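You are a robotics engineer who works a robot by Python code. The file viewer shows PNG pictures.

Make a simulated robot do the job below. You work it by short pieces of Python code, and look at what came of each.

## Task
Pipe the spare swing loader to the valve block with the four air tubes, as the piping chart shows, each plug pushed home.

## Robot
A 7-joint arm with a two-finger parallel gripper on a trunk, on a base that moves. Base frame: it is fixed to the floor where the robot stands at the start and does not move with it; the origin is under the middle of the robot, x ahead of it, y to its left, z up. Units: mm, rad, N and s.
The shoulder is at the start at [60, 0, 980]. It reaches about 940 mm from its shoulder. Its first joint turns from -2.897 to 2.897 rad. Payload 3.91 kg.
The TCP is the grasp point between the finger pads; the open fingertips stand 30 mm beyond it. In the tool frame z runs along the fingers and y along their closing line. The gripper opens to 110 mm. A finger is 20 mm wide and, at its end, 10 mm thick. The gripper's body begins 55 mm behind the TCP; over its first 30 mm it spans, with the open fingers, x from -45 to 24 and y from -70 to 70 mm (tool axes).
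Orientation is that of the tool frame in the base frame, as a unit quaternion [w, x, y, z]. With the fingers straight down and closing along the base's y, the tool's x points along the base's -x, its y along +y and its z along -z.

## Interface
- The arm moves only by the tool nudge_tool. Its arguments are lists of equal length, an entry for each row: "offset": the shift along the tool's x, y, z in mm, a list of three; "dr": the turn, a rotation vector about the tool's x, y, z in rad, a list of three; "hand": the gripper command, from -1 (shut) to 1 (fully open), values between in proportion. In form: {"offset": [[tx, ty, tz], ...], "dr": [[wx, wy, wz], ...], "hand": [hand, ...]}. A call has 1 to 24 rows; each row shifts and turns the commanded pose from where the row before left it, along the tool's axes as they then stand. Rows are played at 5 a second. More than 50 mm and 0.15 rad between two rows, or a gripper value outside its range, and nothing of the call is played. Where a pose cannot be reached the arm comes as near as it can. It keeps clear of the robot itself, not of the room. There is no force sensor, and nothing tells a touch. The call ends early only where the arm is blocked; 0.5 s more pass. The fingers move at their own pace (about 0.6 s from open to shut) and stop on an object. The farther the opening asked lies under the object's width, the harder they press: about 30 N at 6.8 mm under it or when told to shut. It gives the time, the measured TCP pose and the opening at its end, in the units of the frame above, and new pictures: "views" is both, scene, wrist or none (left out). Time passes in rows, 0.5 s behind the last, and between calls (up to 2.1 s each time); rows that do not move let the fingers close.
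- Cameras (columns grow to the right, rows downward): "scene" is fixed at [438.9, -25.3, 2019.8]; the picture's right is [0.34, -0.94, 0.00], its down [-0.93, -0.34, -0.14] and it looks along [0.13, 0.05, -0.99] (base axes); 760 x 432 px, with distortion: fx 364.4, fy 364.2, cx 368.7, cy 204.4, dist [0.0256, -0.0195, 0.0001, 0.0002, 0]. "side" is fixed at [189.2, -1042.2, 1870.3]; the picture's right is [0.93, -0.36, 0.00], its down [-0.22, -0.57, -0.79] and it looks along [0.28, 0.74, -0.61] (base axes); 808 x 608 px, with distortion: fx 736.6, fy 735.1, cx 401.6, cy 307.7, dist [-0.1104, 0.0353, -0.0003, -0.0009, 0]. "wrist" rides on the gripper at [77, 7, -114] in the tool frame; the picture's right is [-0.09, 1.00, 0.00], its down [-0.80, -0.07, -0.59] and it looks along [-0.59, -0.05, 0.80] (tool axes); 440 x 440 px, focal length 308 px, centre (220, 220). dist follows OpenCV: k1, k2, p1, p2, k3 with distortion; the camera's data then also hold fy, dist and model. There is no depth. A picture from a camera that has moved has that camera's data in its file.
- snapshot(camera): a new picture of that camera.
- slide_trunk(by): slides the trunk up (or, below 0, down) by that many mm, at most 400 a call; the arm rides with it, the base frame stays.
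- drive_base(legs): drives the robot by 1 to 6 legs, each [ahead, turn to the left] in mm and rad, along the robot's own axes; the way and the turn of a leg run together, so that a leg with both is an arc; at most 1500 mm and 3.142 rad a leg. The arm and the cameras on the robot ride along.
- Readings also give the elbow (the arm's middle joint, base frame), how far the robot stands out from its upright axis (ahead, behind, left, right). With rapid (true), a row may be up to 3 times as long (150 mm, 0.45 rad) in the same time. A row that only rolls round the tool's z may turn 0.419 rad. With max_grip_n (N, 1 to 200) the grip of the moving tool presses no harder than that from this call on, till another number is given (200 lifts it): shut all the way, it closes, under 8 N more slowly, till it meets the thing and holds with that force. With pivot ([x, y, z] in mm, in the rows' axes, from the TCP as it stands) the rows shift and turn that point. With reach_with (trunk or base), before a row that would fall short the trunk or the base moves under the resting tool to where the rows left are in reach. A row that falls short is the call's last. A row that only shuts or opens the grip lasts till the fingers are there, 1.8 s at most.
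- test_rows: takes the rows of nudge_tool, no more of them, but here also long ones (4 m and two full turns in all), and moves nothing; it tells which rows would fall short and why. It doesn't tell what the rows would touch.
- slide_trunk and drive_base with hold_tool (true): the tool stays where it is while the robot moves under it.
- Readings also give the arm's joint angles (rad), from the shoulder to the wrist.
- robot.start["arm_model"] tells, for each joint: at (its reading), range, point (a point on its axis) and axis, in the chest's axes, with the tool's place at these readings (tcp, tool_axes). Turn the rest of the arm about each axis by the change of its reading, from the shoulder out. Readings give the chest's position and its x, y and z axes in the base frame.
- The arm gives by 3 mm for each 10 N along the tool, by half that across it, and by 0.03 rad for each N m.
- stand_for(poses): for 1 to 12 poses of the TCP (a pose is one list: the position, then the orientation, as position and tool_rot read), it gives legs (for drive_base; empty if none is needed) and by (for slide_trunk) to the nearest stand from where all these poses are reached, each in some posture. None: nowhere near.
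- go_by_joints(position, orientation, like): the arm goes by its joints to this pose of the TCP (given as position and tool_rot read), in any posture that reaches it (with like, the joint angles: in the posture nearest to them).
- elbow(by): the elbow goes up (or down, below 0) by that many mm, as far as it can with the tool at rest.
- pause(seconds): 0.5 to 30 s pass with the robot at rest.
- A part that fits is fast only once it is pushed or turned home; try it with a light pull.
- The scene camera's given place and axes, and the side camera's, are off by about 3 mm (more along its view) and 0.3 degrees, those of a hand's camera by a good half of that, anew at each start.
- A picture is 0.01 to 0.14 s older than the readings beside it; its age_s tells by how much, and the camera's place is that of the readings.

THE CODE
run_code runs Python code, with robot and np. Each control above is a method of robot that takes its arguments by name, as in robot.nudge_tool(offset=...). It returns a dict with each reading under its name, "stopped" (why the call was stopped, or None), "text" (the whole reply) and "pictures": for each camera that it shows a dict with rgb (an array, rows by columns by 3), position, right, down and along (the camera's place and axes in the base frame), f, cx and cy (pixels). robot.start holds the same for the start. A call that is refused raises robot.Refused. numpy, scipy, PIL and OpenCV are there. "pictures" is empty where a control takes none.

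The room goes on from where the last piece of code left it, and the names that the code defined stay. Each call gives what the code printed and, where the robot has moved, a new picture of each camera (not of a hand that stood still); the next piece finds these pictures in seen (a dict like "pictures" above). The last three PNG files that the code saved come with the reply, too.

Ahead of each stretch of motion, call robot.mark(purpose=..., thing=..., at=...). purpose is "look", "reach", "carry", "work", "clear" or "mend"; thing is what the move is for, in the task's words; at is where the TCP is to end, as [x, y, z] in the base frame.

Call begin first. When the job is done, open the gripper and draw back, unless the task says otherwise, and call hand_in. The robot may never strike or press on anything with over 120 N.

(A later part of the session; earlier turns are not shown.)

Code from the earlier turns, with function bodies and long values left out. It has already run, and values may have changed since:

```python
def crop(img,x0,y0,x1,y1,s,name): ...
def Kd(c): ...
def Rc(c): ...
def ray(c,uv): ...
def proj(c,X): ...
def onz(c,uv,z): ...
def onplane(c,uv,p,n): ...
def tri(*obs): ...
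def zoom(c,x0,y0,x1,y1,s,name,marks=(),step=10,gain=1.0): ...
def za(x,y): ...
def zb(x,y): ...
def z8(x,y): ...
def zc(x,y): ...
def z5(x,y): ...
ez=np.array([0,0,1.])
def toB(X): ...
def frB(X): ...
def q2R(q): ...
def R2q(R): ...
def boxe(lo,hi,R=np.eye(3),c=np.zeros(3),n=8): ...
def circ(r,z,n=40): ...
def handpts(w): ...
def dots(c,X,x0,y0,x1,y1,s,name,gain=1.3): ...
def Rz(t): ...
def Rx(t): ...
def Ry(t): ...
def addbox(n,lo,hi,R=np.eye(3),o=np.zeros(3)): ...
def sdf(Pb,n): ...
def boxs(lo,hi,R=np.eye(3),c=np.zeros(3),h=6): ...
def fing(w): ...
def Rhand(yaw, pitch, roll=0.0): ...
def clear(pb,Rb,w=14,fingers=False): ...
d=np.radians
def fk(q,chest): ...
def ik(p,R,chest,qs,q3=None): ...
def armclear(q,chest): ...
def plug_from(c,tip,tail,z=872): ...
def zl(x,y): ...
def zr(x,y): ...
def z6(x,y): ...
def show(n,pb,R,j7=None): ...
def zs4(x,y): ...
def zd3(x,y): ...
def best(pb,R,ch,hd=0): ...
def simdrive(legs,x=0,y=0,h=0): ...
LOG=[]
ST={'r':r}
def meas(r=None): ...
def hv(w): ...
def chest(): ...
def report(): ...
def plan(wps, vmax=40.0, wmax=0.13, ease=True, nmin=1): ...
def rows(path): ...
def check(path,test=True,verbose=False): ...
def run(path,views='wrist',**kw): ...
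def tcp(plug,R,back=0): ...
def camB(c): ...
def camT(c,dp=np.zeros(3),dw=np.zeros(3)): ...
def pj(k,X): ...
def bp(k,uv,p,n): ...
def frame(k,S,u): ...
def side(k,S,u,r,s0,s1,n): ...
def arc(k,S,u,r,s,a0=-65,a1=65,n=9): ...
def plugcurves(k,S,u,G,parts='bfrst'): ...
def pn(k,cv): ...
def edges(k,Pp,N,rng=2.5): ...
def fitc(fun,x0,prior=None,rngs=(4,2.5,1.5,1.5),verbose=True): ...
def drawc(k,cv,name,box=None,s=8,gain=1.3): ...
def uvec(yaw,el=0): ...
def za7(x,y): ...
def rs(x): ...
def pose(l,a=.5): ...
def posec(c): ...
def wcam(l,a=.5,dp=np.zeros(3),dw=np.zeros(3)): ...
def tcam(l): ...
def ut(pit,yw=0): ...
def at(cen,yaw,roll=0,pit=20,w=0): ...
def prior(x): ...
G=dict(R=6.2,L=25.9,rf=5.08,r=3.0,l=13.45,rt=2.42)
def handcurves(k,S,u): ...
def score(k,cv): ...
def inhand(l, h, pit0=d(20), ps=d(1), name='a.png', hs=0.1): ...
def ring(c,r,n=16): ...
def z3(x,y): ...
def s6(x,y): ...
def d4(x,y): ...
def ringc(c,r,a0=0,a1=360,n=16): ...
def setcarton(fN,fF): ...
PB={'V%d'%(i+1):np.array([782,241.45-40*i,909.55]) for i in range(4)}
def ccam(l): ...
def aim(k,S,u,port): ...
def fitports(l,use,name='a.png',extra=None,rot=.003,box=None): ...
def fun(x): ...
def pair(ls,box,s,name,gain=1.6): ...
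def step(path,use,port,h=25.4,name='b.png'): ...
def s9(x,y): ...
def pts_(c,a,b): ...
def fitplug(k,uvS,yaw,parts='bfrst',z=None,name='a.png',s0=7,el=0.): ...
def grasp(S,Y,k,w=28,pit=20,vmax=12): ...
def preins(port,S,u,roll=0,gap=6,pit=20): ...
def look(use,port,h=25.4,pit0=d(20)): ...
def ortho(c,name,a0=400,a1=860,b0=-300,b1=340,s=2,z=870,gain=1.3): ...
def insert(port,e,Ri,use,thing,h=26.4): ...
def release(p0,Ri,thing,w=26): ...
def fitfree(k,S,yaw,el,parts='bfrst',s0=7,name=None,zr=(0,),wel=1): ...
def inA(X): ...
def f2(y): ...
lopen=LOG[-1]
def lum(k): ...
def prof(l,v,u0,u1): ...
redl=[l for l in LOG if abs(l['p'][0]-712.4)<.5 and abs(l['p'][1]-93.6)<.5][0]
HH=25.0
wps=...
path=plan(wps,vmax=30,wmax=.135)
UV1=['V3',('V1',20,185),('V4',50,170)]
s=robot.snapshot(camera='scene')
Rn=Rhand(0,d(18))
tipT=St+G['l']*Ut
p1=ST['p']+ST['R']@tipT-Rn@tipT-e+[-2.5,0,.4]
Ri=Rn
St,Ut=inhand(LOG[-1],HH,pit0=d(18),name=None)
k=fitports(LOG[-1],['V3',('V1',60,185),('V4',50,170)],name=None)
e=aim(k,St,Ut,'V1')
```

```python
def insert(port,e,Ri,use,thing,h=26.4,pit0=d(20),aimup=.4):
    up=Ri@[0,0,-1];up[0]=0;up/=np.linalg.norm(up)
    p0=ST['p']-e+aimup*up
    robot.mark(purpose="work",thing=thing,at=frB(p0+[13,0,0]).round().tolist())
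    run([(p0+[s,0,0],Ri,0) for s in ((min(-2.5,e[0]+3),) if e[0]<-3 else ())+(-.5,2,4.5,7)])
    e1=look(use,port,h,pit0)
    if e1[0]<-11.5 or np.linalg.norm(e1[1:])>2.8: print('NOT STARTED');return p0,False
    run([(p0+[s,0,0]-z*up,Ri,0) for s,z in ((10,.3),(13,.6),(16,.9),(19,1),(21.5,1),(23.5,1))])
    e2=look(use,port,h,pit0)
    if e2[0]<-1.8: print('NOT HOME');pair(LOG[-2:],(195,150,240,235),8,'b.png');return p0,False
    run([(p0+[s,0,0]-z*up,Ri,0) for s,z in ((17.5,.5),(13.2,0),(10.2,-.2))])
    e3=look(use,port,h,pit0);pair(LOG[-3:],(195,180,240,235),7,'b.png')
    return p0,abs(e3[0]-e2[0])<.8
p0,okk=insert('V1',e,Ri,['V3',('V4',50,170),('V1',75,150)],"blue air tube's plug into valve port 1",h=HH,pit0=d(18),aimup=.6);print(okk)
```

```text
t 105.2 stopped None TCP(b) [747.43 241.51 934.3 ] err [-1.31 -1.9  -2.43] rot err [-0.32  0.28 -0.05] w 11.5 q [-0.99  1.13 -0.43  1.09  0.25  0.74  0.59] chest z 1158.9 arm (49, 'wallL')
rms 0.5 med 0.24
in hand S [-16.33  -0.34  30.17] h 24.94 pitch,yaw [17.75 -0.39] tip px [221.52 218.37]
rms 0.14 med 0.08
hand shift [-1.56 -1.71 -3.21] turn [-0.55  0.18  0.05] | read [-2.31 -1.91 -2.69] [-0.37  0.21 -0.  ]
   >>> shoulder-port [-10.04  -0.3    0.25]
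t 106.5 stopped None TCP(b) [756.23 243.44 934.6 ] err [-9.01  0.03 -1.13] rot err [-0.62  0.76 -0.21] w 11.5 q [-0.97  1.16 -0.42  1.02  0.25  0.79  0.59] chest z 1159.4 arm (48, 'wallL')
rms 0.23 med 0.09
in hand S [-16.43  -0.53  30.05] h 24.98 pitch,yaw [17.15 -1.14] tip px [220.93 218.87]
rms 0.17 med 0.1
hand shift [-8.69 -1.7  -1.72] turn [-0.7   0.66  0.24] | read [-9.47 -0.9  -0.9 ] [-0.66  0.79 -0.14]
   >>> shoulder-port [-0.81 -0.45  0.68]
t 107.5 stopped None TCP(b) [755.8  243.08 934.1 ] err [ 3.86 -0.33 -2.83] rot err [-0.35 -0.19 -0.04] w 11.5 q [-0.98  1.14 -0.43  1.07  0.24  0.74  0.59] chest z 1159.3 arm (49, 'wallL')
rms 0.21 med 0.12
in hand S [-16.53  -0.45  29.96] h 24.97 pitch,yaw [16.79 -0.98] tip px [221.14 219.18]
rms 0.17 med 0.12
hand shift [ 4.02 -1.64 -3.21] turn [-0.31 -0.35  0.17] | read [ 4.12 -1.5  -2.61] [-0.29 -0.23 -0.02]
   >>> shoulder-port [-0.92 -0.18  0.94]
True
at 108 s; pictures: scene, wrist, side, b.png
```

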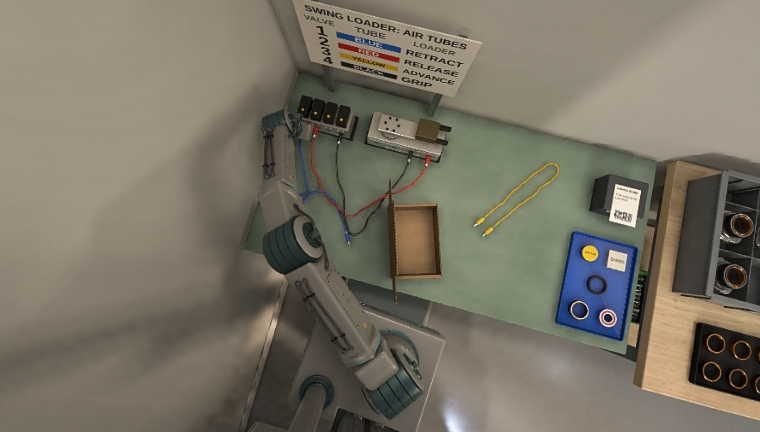

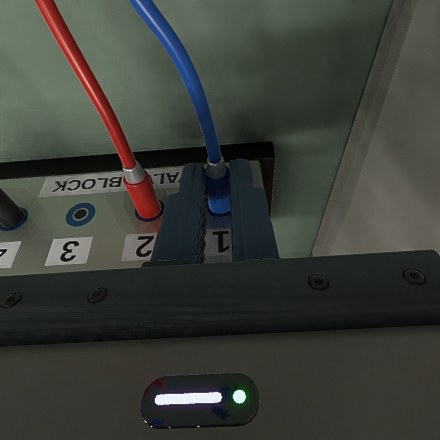

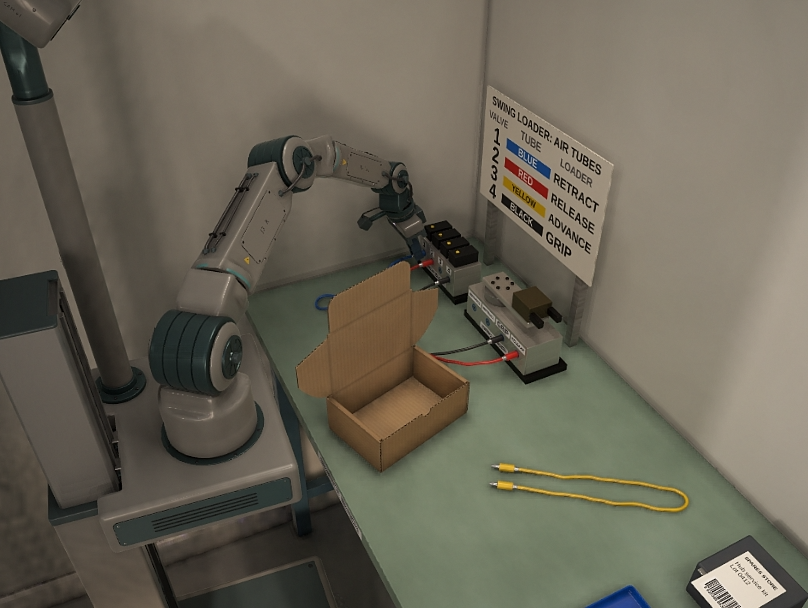

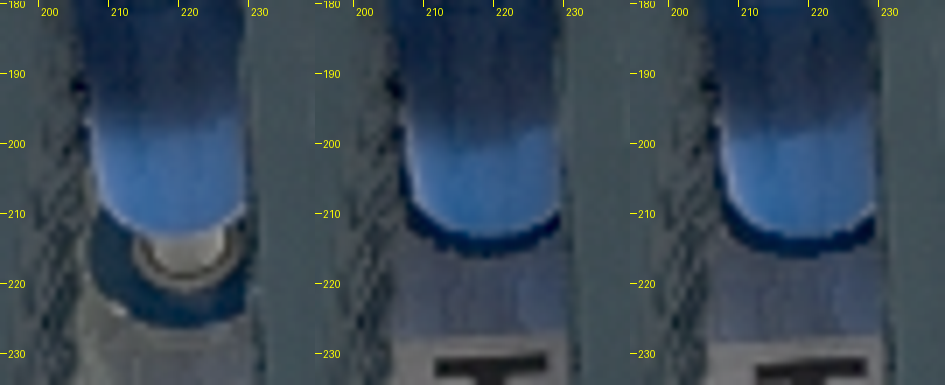

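```python
ZP=25.5
SB=np.array([461.,14,869]);YB=d(-152)
Rg=Rhand(YB,d(18));pg=tcp(SB-14.5*uvec(YB),Rg)
pn_=release(p0,Ri,"blue air tube's plug in valve port 1",w=24)
wps=[(pn_-Ri@[0,0,36],Ri,24),at([690,205,975],-25,0,18,24),at([610,130,975],-72,0,18,22),at([525,65,950],-120,0,18,20),(pg-Rg@[0,0,40]+14*uvec(YB),Rg,20)]
path=plan(wps,vmax=32,wmax=.142);check(path[1:],test=False)
robot.mark(purpose="reach",thing="blue air tube's second plug",at=frB(pg).round().tolist())
r=run(path);LOG[-1]['m']=posec(LOG[-1]['c']);k=wcam(LOG[-1])
zoom(LOG[-1]['c'],130,0,330,210,4,'a.png',gain=1.3,marks=pj(k,SB))
```

```text
t 108.6 stopped None TCP(b) [754.45 244.8  934.3 ] err [ 0.21  1.39 -2.43] rot err [-0.02  0.26  0.23] w 23.7 q [-0.98  1.14 -0.41  1.06  0.25  0.75  0.59] chest z 1158.8 arm (48, 'wallL')
20 rows; hand (np.float64(26.1), 'valve') 0 arm (44, 'wallL') q end [-1.42  0.95 -0.94  2.1   0.9   1.01  2.43]
t 113.2 stopped None TCP(b) [478.79  23.53 930.6 ] err [-0.53 -0.21 -0.69] rot err [0.11 0.04 0.3 ] w 20.3 q [-1.42  0.95 -0.95  2.1   0.91  1.01  2.42] chest z 1160.6 arm (86, 'lid')
at 113 s; pictures: scene, wrist, side, a.png
```

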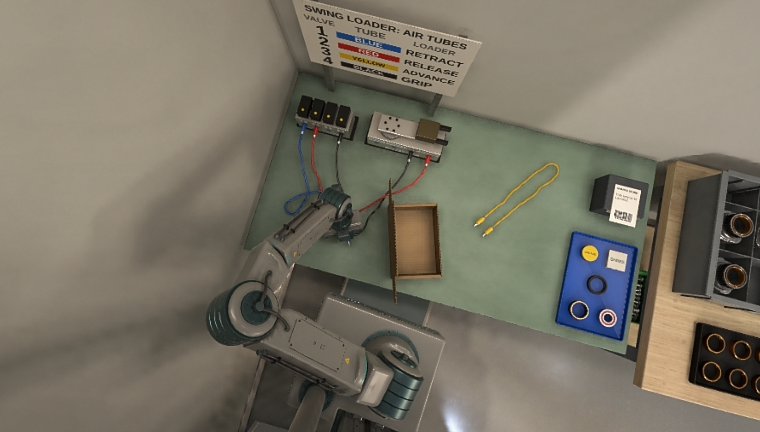

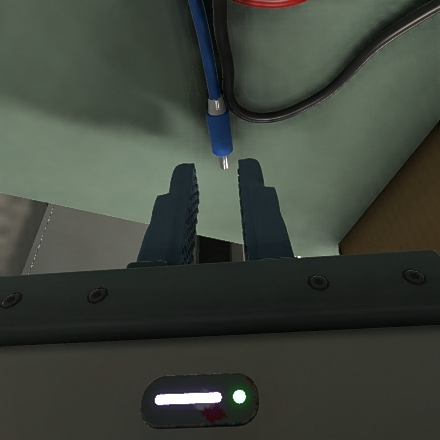

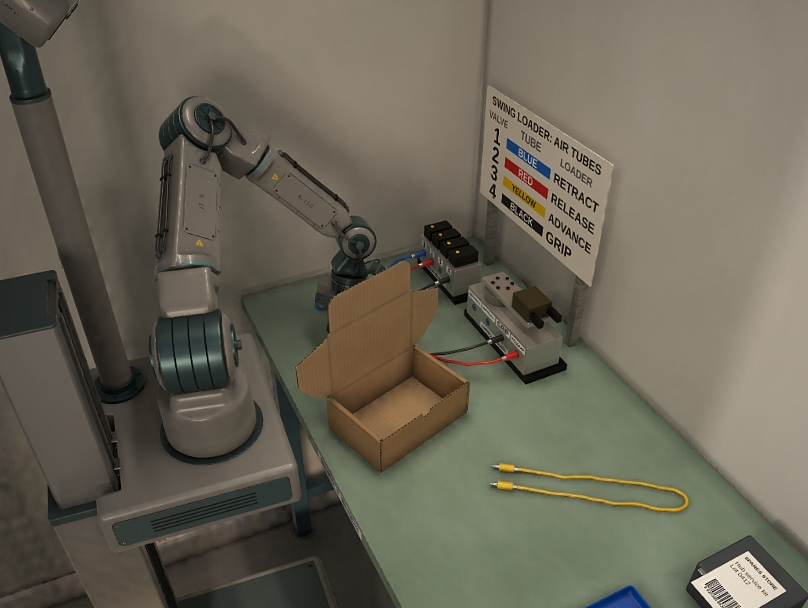

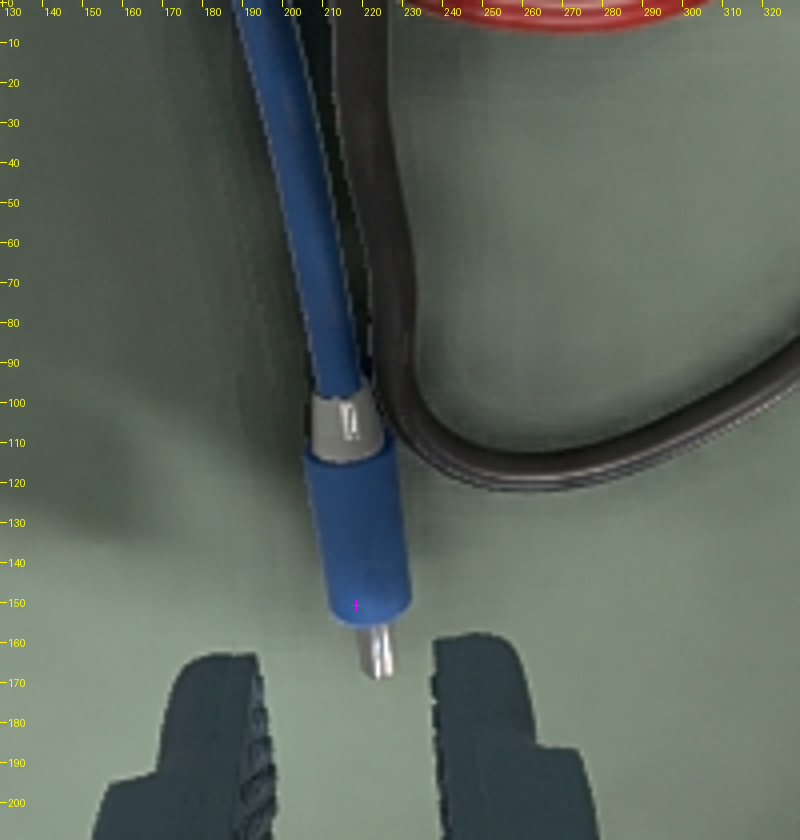

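```python
xB=fitfree(k,bp(k,(222,149.5),[0,0,867.5],ez),d(-150),0,name=None,zr=(0,3,6),s0=6,parts='bfrt')
SB,YB=fitplug(k,(222,149.5),d(-150),parts='bfrt',s0=6)
uA=uvec(YB);lA=np.cross(ez,uA)
for z in (865,872):
    print(z,[np.round([(X-SB)@uA,(X-SB)@lA],1) for X in [bp(k,uv,[0,0,z],ez) for uv in [(228,95),(236,110),(246,116),(262,118)]]])
```

```text
rms 0.32 med 0.16
shoulder [465.79  13.84 872.07] yaw,elev [-149.21    3.63]
rms 0.67 med 0.44
shoulder [462.67  12.21] yaw -149.1 | free [465.94  13.93 872.25] [-149.2     3.35]
865 [array([-33.5,   7.2]), array([-23.8,  10.6]), array([-19.2,  15.8]), array([-16.5,  24.7])]
872 [array([-38. ,   7.4]), array([-28.8,  10.6]), array([-24.3,  15.6]), array([-21.8,  24.1])]
at 113 s; pictures: a.png
```

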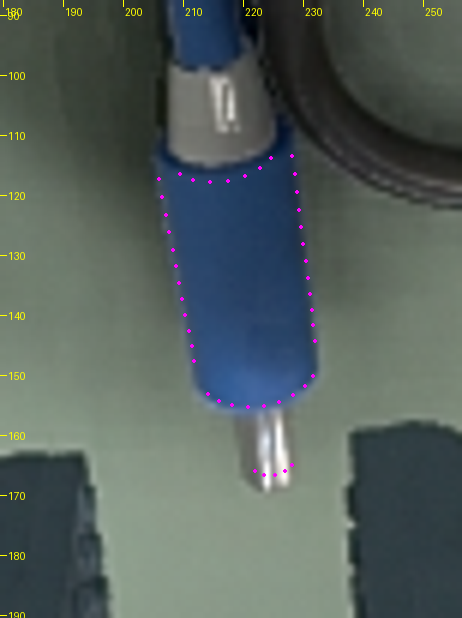

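```python
SB=k['C']+(xB[:3]-k['C'])*(k['C'][2]-870.8)/(k['C'][2]-xB[2]);YB=xB[3];f=uvec(YB)
Rg=Rhand(YB,d(21.5));pg=SB-14.3*uvec(YB,xB[4])-Rg@[0,0,24.6]-(k['p']-ST['p'])*[1,1,0];pg[2]=892.8;print(pg)
path=plan([(pg+14*f+[0,0,15],Rg,19),(pg+11*f+[0,0,2.5],Rg,18),(pg+5*f+[0,0,.7],Rg,18),(pg,Rg,18)],vmax=10)
r=run(path);LOG[-1]['m']=posec(LOG[-1]['c']);k=wcam(LOG[-1])
x2=fitfree(k,SB,YB,xB[4],name='a.png',zr=(0,),s0=9,parts='bfrt');print('in tool',k['R'].T@(x2[:3]-k['p']))
```

```text
[485.19  25.13 892.8 ]
t 115.0 stopped None TCP(b) [482.23  24.93 894.7 ] err [-2.96 -0.2   1.9 ] rot err [-0.27  0.02  0.21] w 18.7 q [-1.36  1.05 -0.88  2.02  0.91  1.02  2.4 ] chest z 1160.7 arm (91, 'lid')
rms 0.36 med 0.31
shoulder [468.38  15.73 871.42] yaw,elev [-148.18    5.22]
in tool [-9.3  -1.55 27.51]
at 115 s; pictures: scene, wrist, side, a.png
```

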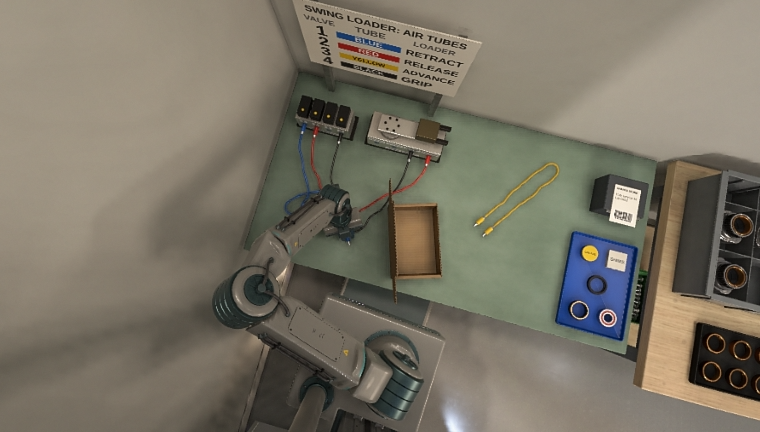

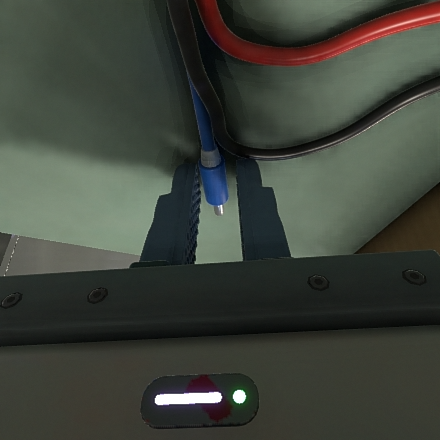

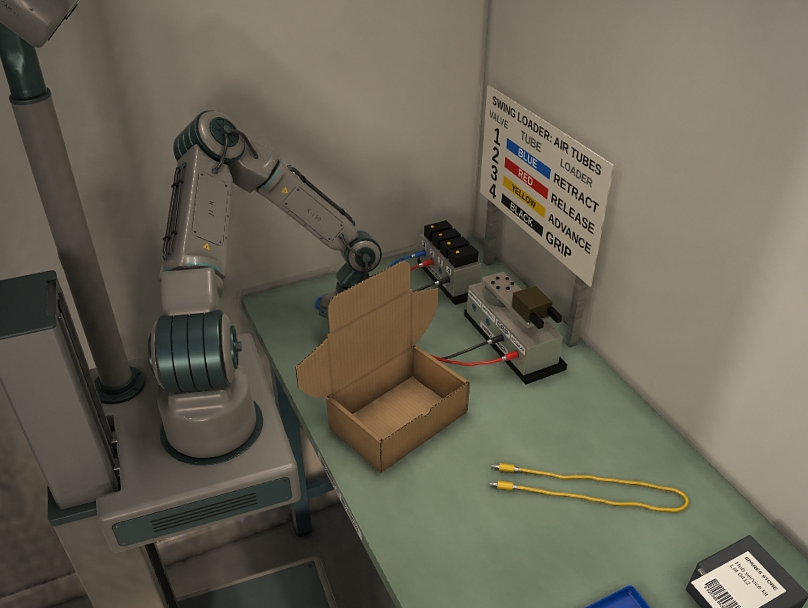

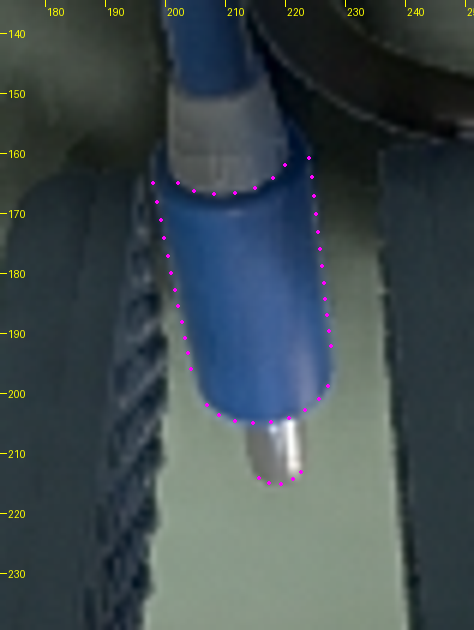

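```python
pg2=pg-6*f+Rg@[0,-2,0]+[0,0,.3]
r=run([(pg2,Rg,18)]);LOG[-1]['m']=posec(LOG[-1]['c']);k=wcam(LOG[-1])
x2=fitfree(k,x2[:3],x2[3],x2[4],name='a.png',zr=(0,),s0=9,parts='bfrt');St_=k['R'].T@(x2[:3]-k['p']);u_=k['R'].T@uvec(x2[3],x2[4]);print('in tool',St_,'h',(St_-u_*St_[0]/u_[0])[2],'pitch',np.degrees(np.arcsin(u_[2])))
if St_[0]<-12.3:
    lopen=LOG[-1];r=run([(pg2,Rg,0)]);LOG[-1]['m']=posec(LOG[-1]['c'])
```

```text
t 115.5 stopped None TCP(b) [488.1   27.72 895.  ] err [-1.22 -2.2   1.9 ] rot err [-0.4  -0.01  0.12] w 18.6 q [-1.36  1.06 -0.88  2.    0.9   1.03  2.42] chest z 1160.6 arm (95, 'lid')
rms 0.35 med 0.19
shoulder [465.28  17.62 870.86] yaw,elev [-148.09    6.76]
in tool [-15.5   -2.49  30.86] h 26.7415778145254 pitch 14.874353798886833
t 116.4 stopped None TCP(b) [489.15  29.43 893.7 ] err [-0.16 -0.48  0.6 ] rot err [-0.07  0.18  0.16] w 11.1 q [-1.36  1.06 -0.87  2.    0.9   1.03  2.42] chest z 1160.6 arm (95, 'lid')
at 116 s; pictures: scene, wrist, side, a.png
```

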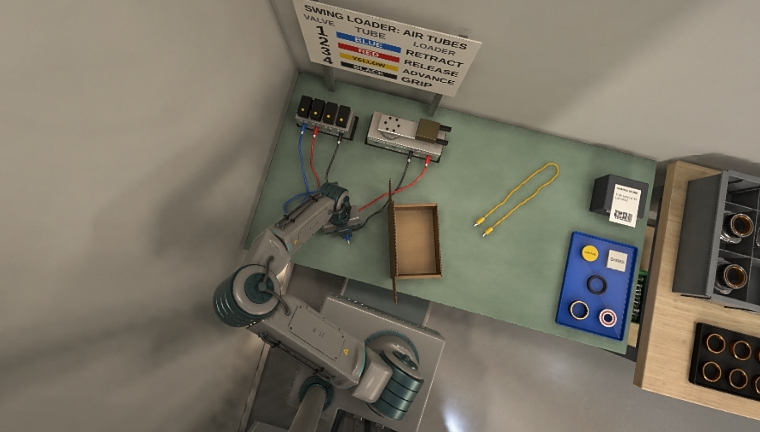

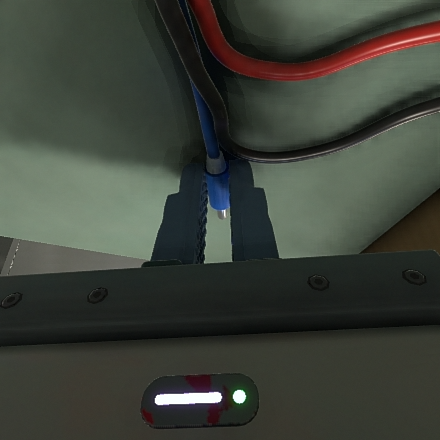

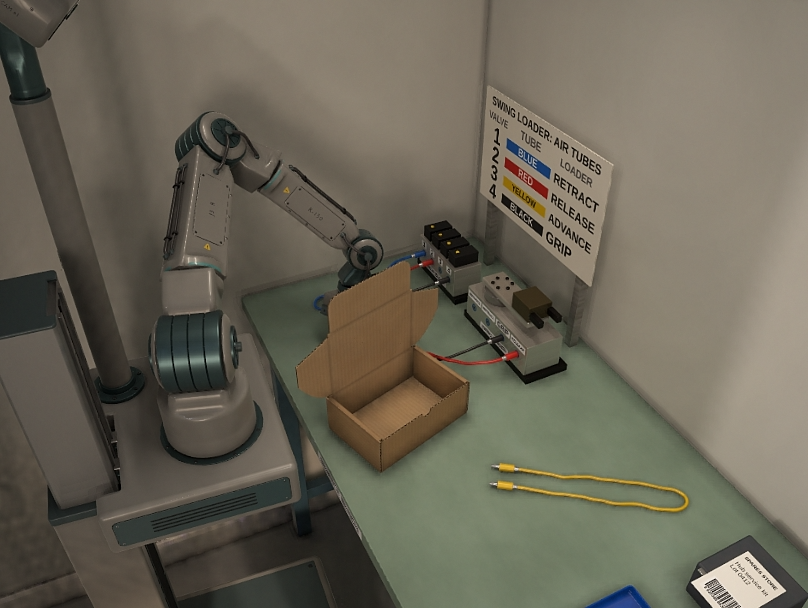

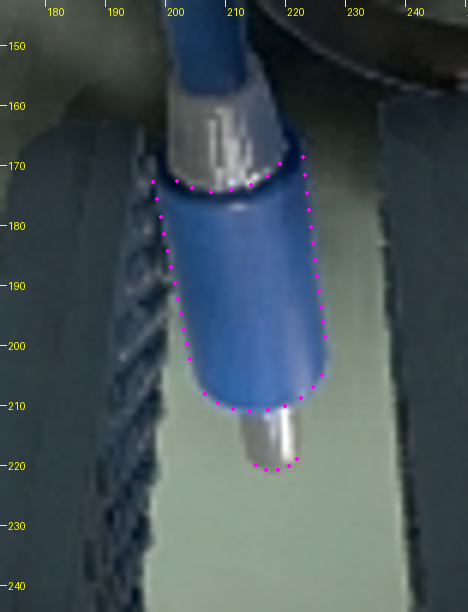

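```python
sc=robot.snapshot(camera='scene')['pictures']['scene'];sd=robot.snapshot(camera='side')['pictures']['side'];wr=robot.snapshot(camera='wrist')['pictures']['wrist']
ortho(sc,'a.png',340,940,-620,360,1)
zoom(sd,200,100,620,420,3,'b.png',step=20,gain=1.2)
zoom(wr,0,0,440,440,2,'c.png',step=20,gain=1.3)
```

```text
at 116 s; pictures: a.png, b.png, c.png
```

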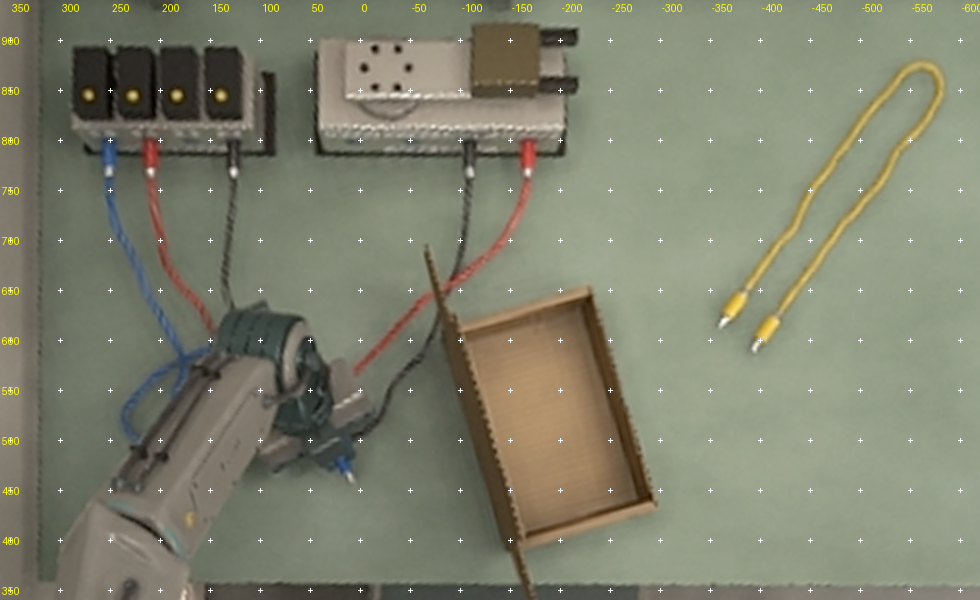

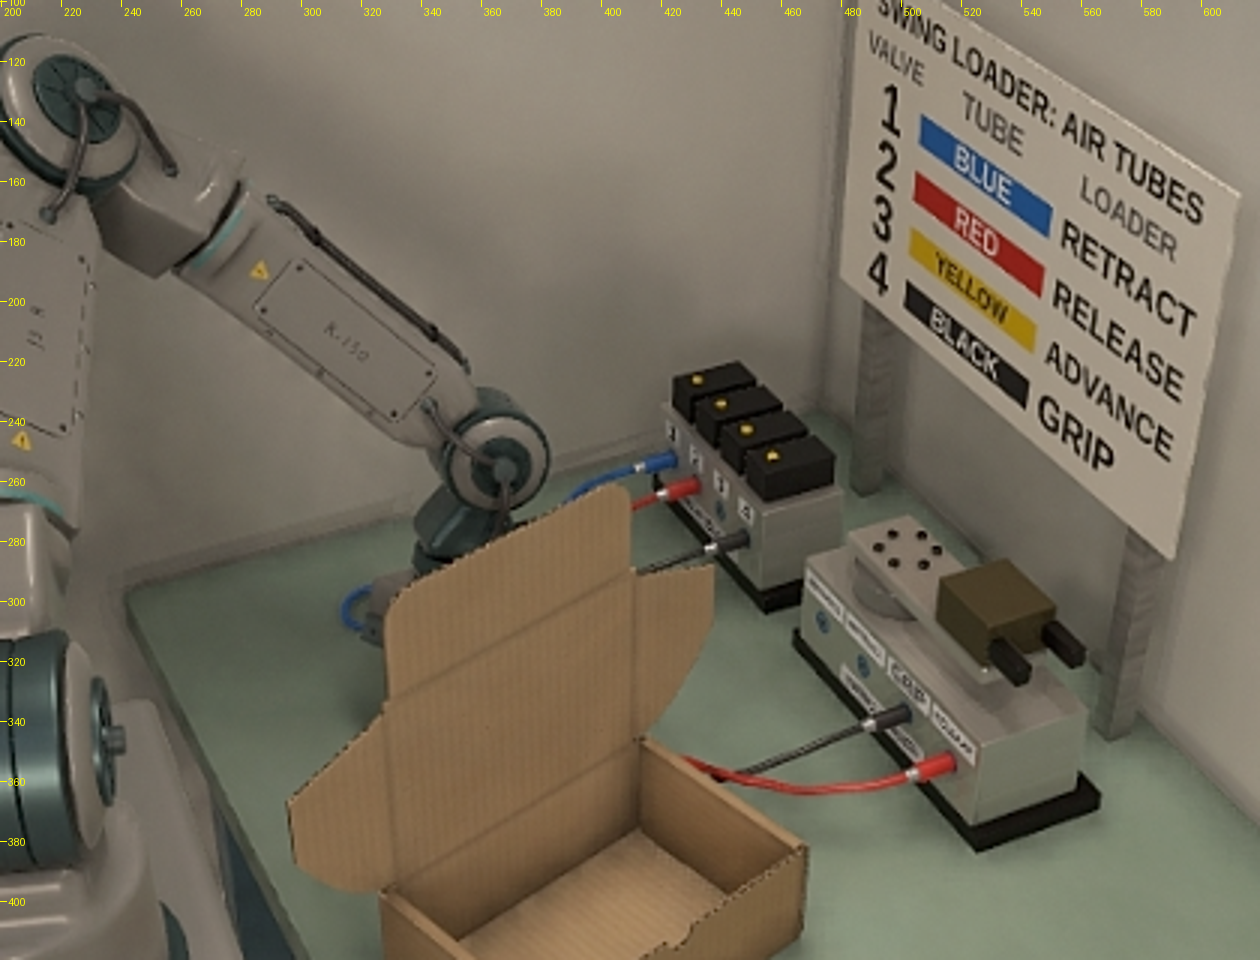

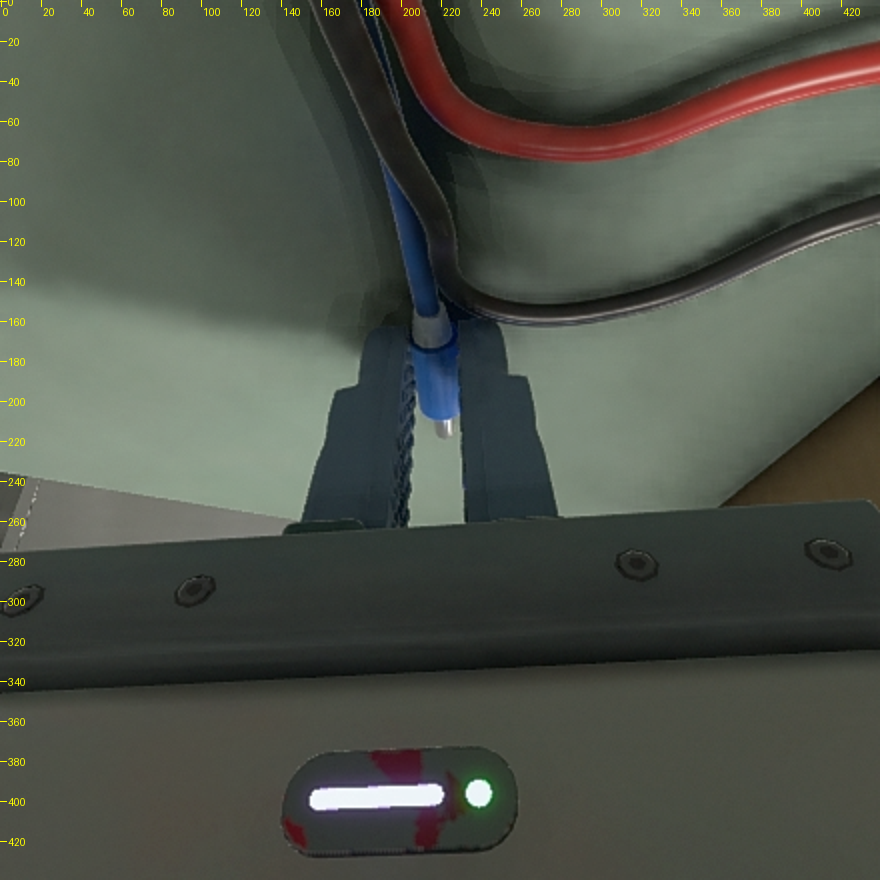

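```python
print(len(LOG))
for i in range(-5,0): print(i,LOG[i]['p'],LOG[i]['r']['time_s'],LOG[i]['r']['grip_width'])
pair(LOG[-4:-2],(0,0,440,270),2,'a.png',gain=1.6)
pair(LOG[-2:],(0,0,440,270),2,'b.png',gain=1.6)
zoom(wr,130,0,270,230,5,'c.png',step=20,gain=2.0)
```

```text
49
-5 [751.94 243.41 936.93] 107.5 11.5
-4 [479.31  23.74 931.29] 113.2 20.3
-3 [485.19  25.13 892.8 ] 115.0 18.7
-2 [489.32  29.92 893.1 ] 115.5 18.6
-1 [489.32  29.92 893.1 ] 116.4 11.1
at 116 s; pictures: a.png, b.png, c.png
```

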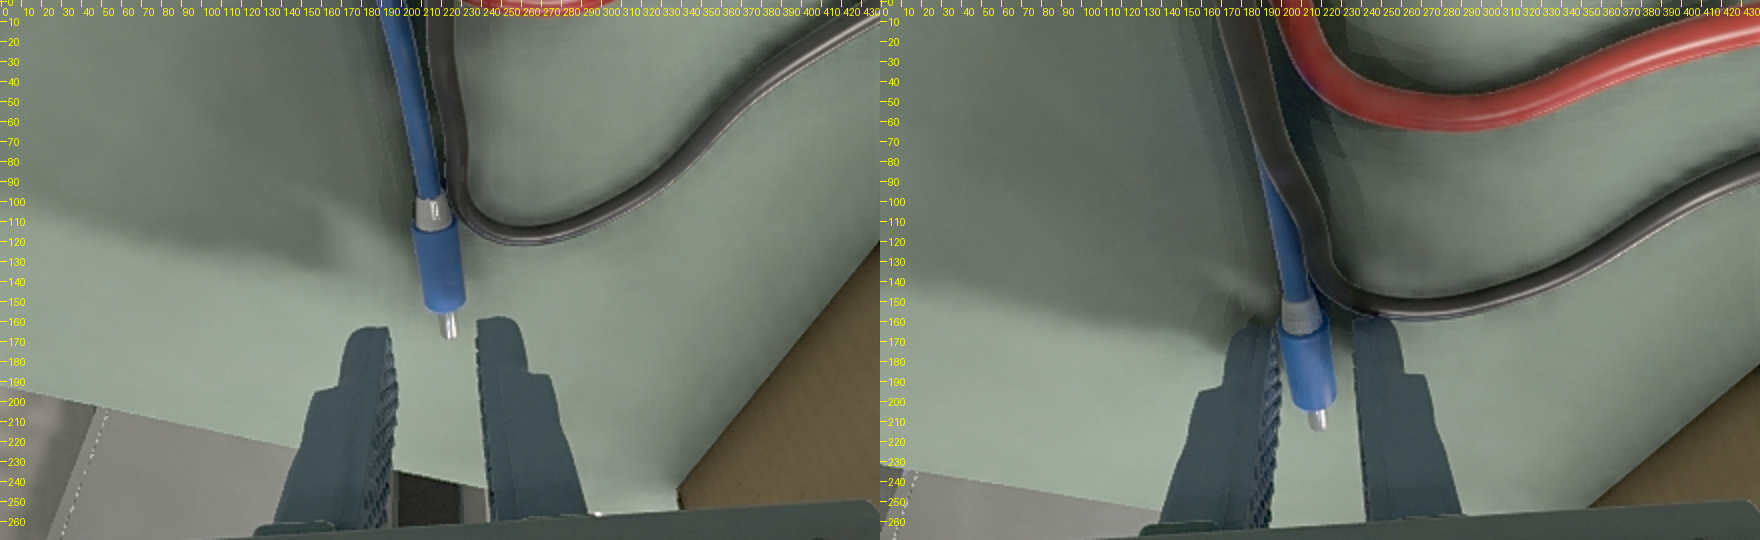

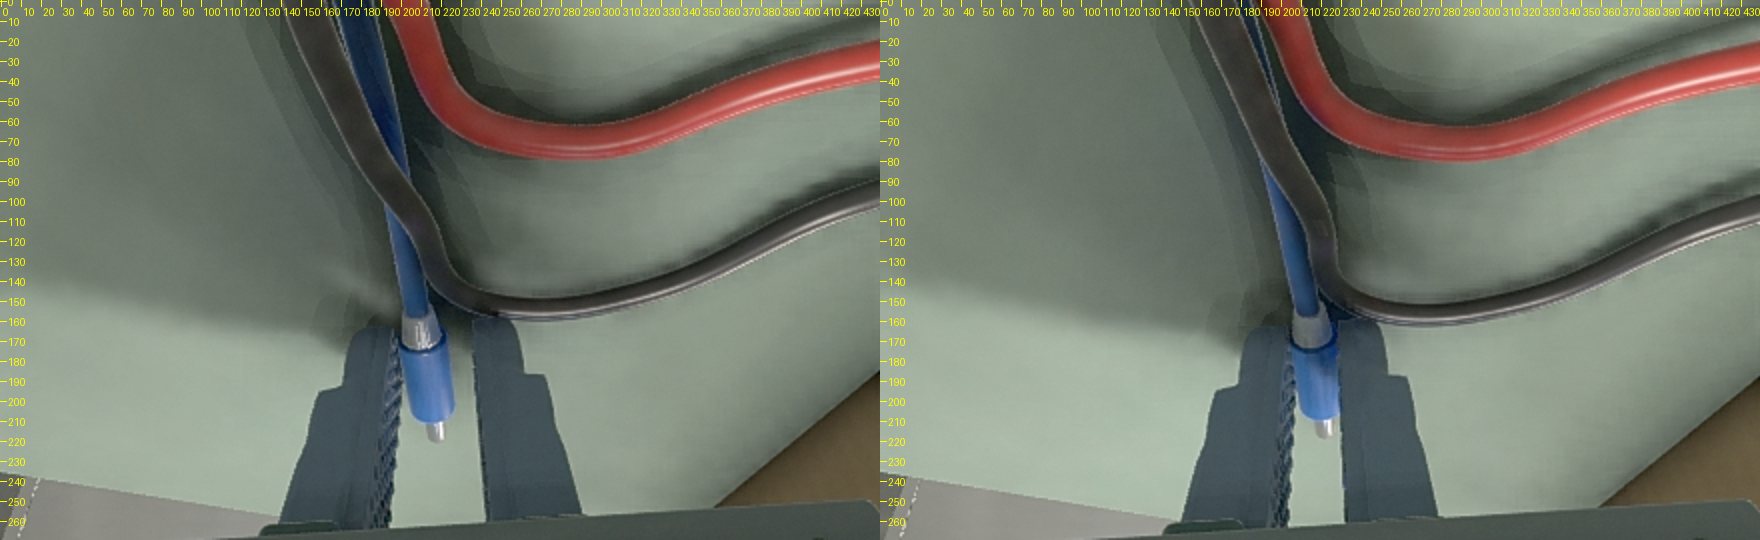

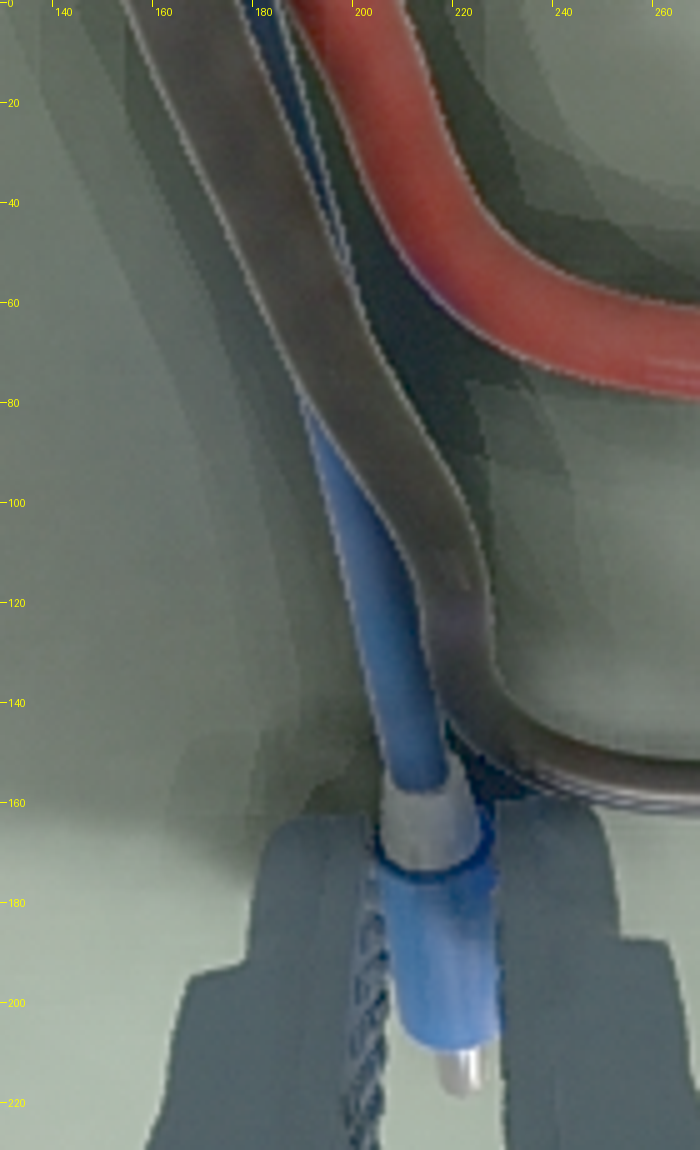

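```python
cen0=ST['p']+ST['R']@[0,0,ZP];print(cen0)
wps=[at(cen0+[-13,7,2],-141,0,21),at(cen0+[-24,26,6],-122,0,20)]
path=plan(wps,vmax=18,wmax=.12);check(path,test=False)
Rf=Rhand(0,d(16),d(-22));robot.mark(purpose="carry",thing="blue tube's second plug to RETRACT",at=frB(tcp(PB['L2']-[32,0,0],Rf)).round().tolist())
r=run(path);LOG[-1]['m']=posec(LOG[-1]['c'])
zoom(LOG[-1]['c'],0,0,440,280,3,'a.png',step=20,gain=1.6)
```

```text
[481.29  25.13 869.37]
5 rows; hand (np.float64(83.8), 'lid') 0 arm (106, 'lid') q end [-1.51  1.   -0.84  2.05  0.79  0.89  2.18]
t 117.9 stopped None TCP(b) [461.86  57.67 899.6 ] err [-0.06 -0.86  0.26] rot err [-0.22  0.15 -0.02] w 11.1 q [-1.51  1.   -0.85  2.05  0.79  0.9   2.18] chest z 1158.2 arm (118, 'flaps')
at 118 s; pictures: scene, wrist, side, a.png
```

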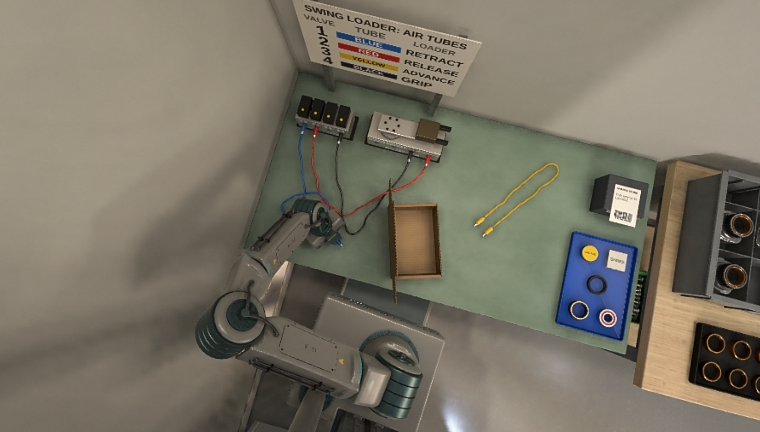

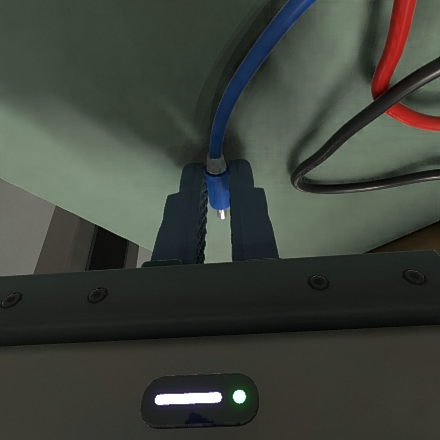

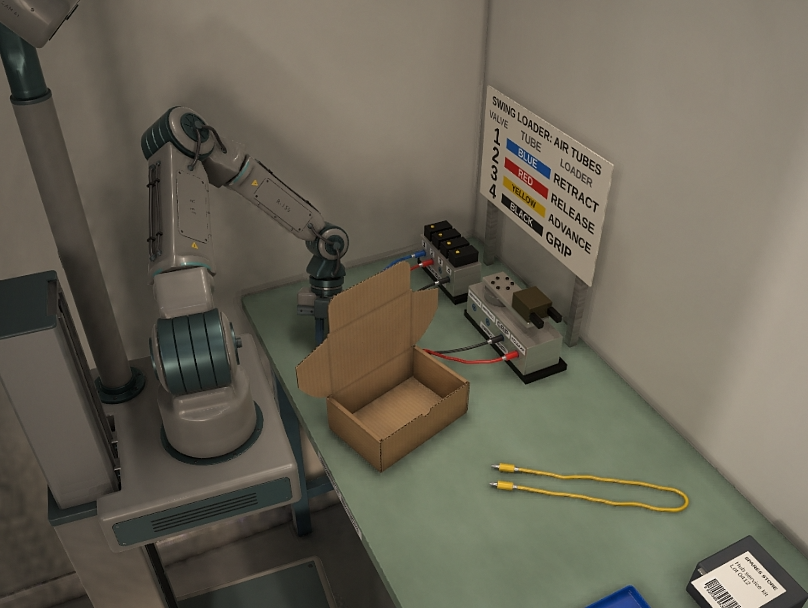

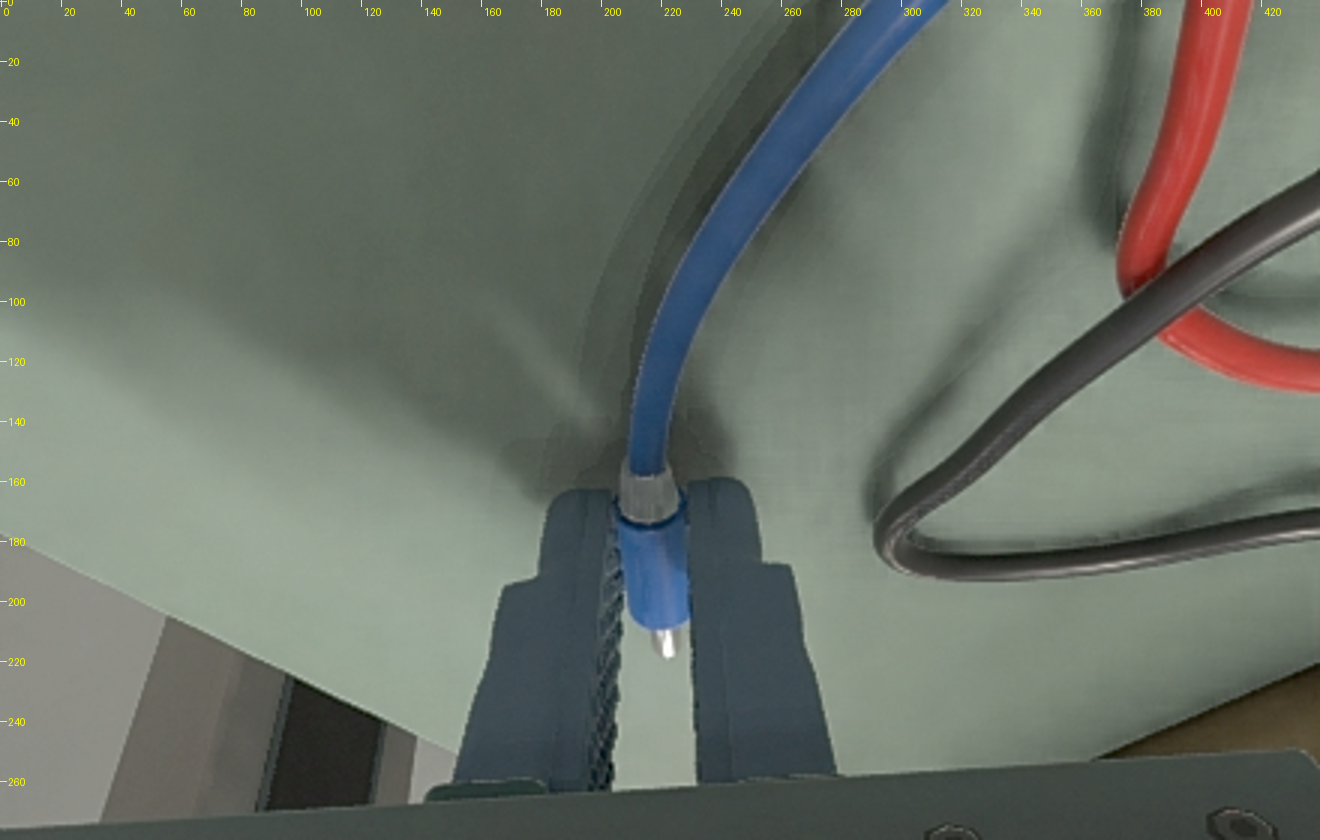

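```python
ortho(seen['scene'],'a.png',400,860,-240,340,2)
zoom(seen['scene'],270,120,400,260,8,'b.png',step=20,gain=1.3)
```

```text
at 118 s; pictures: a.png, b.png
```

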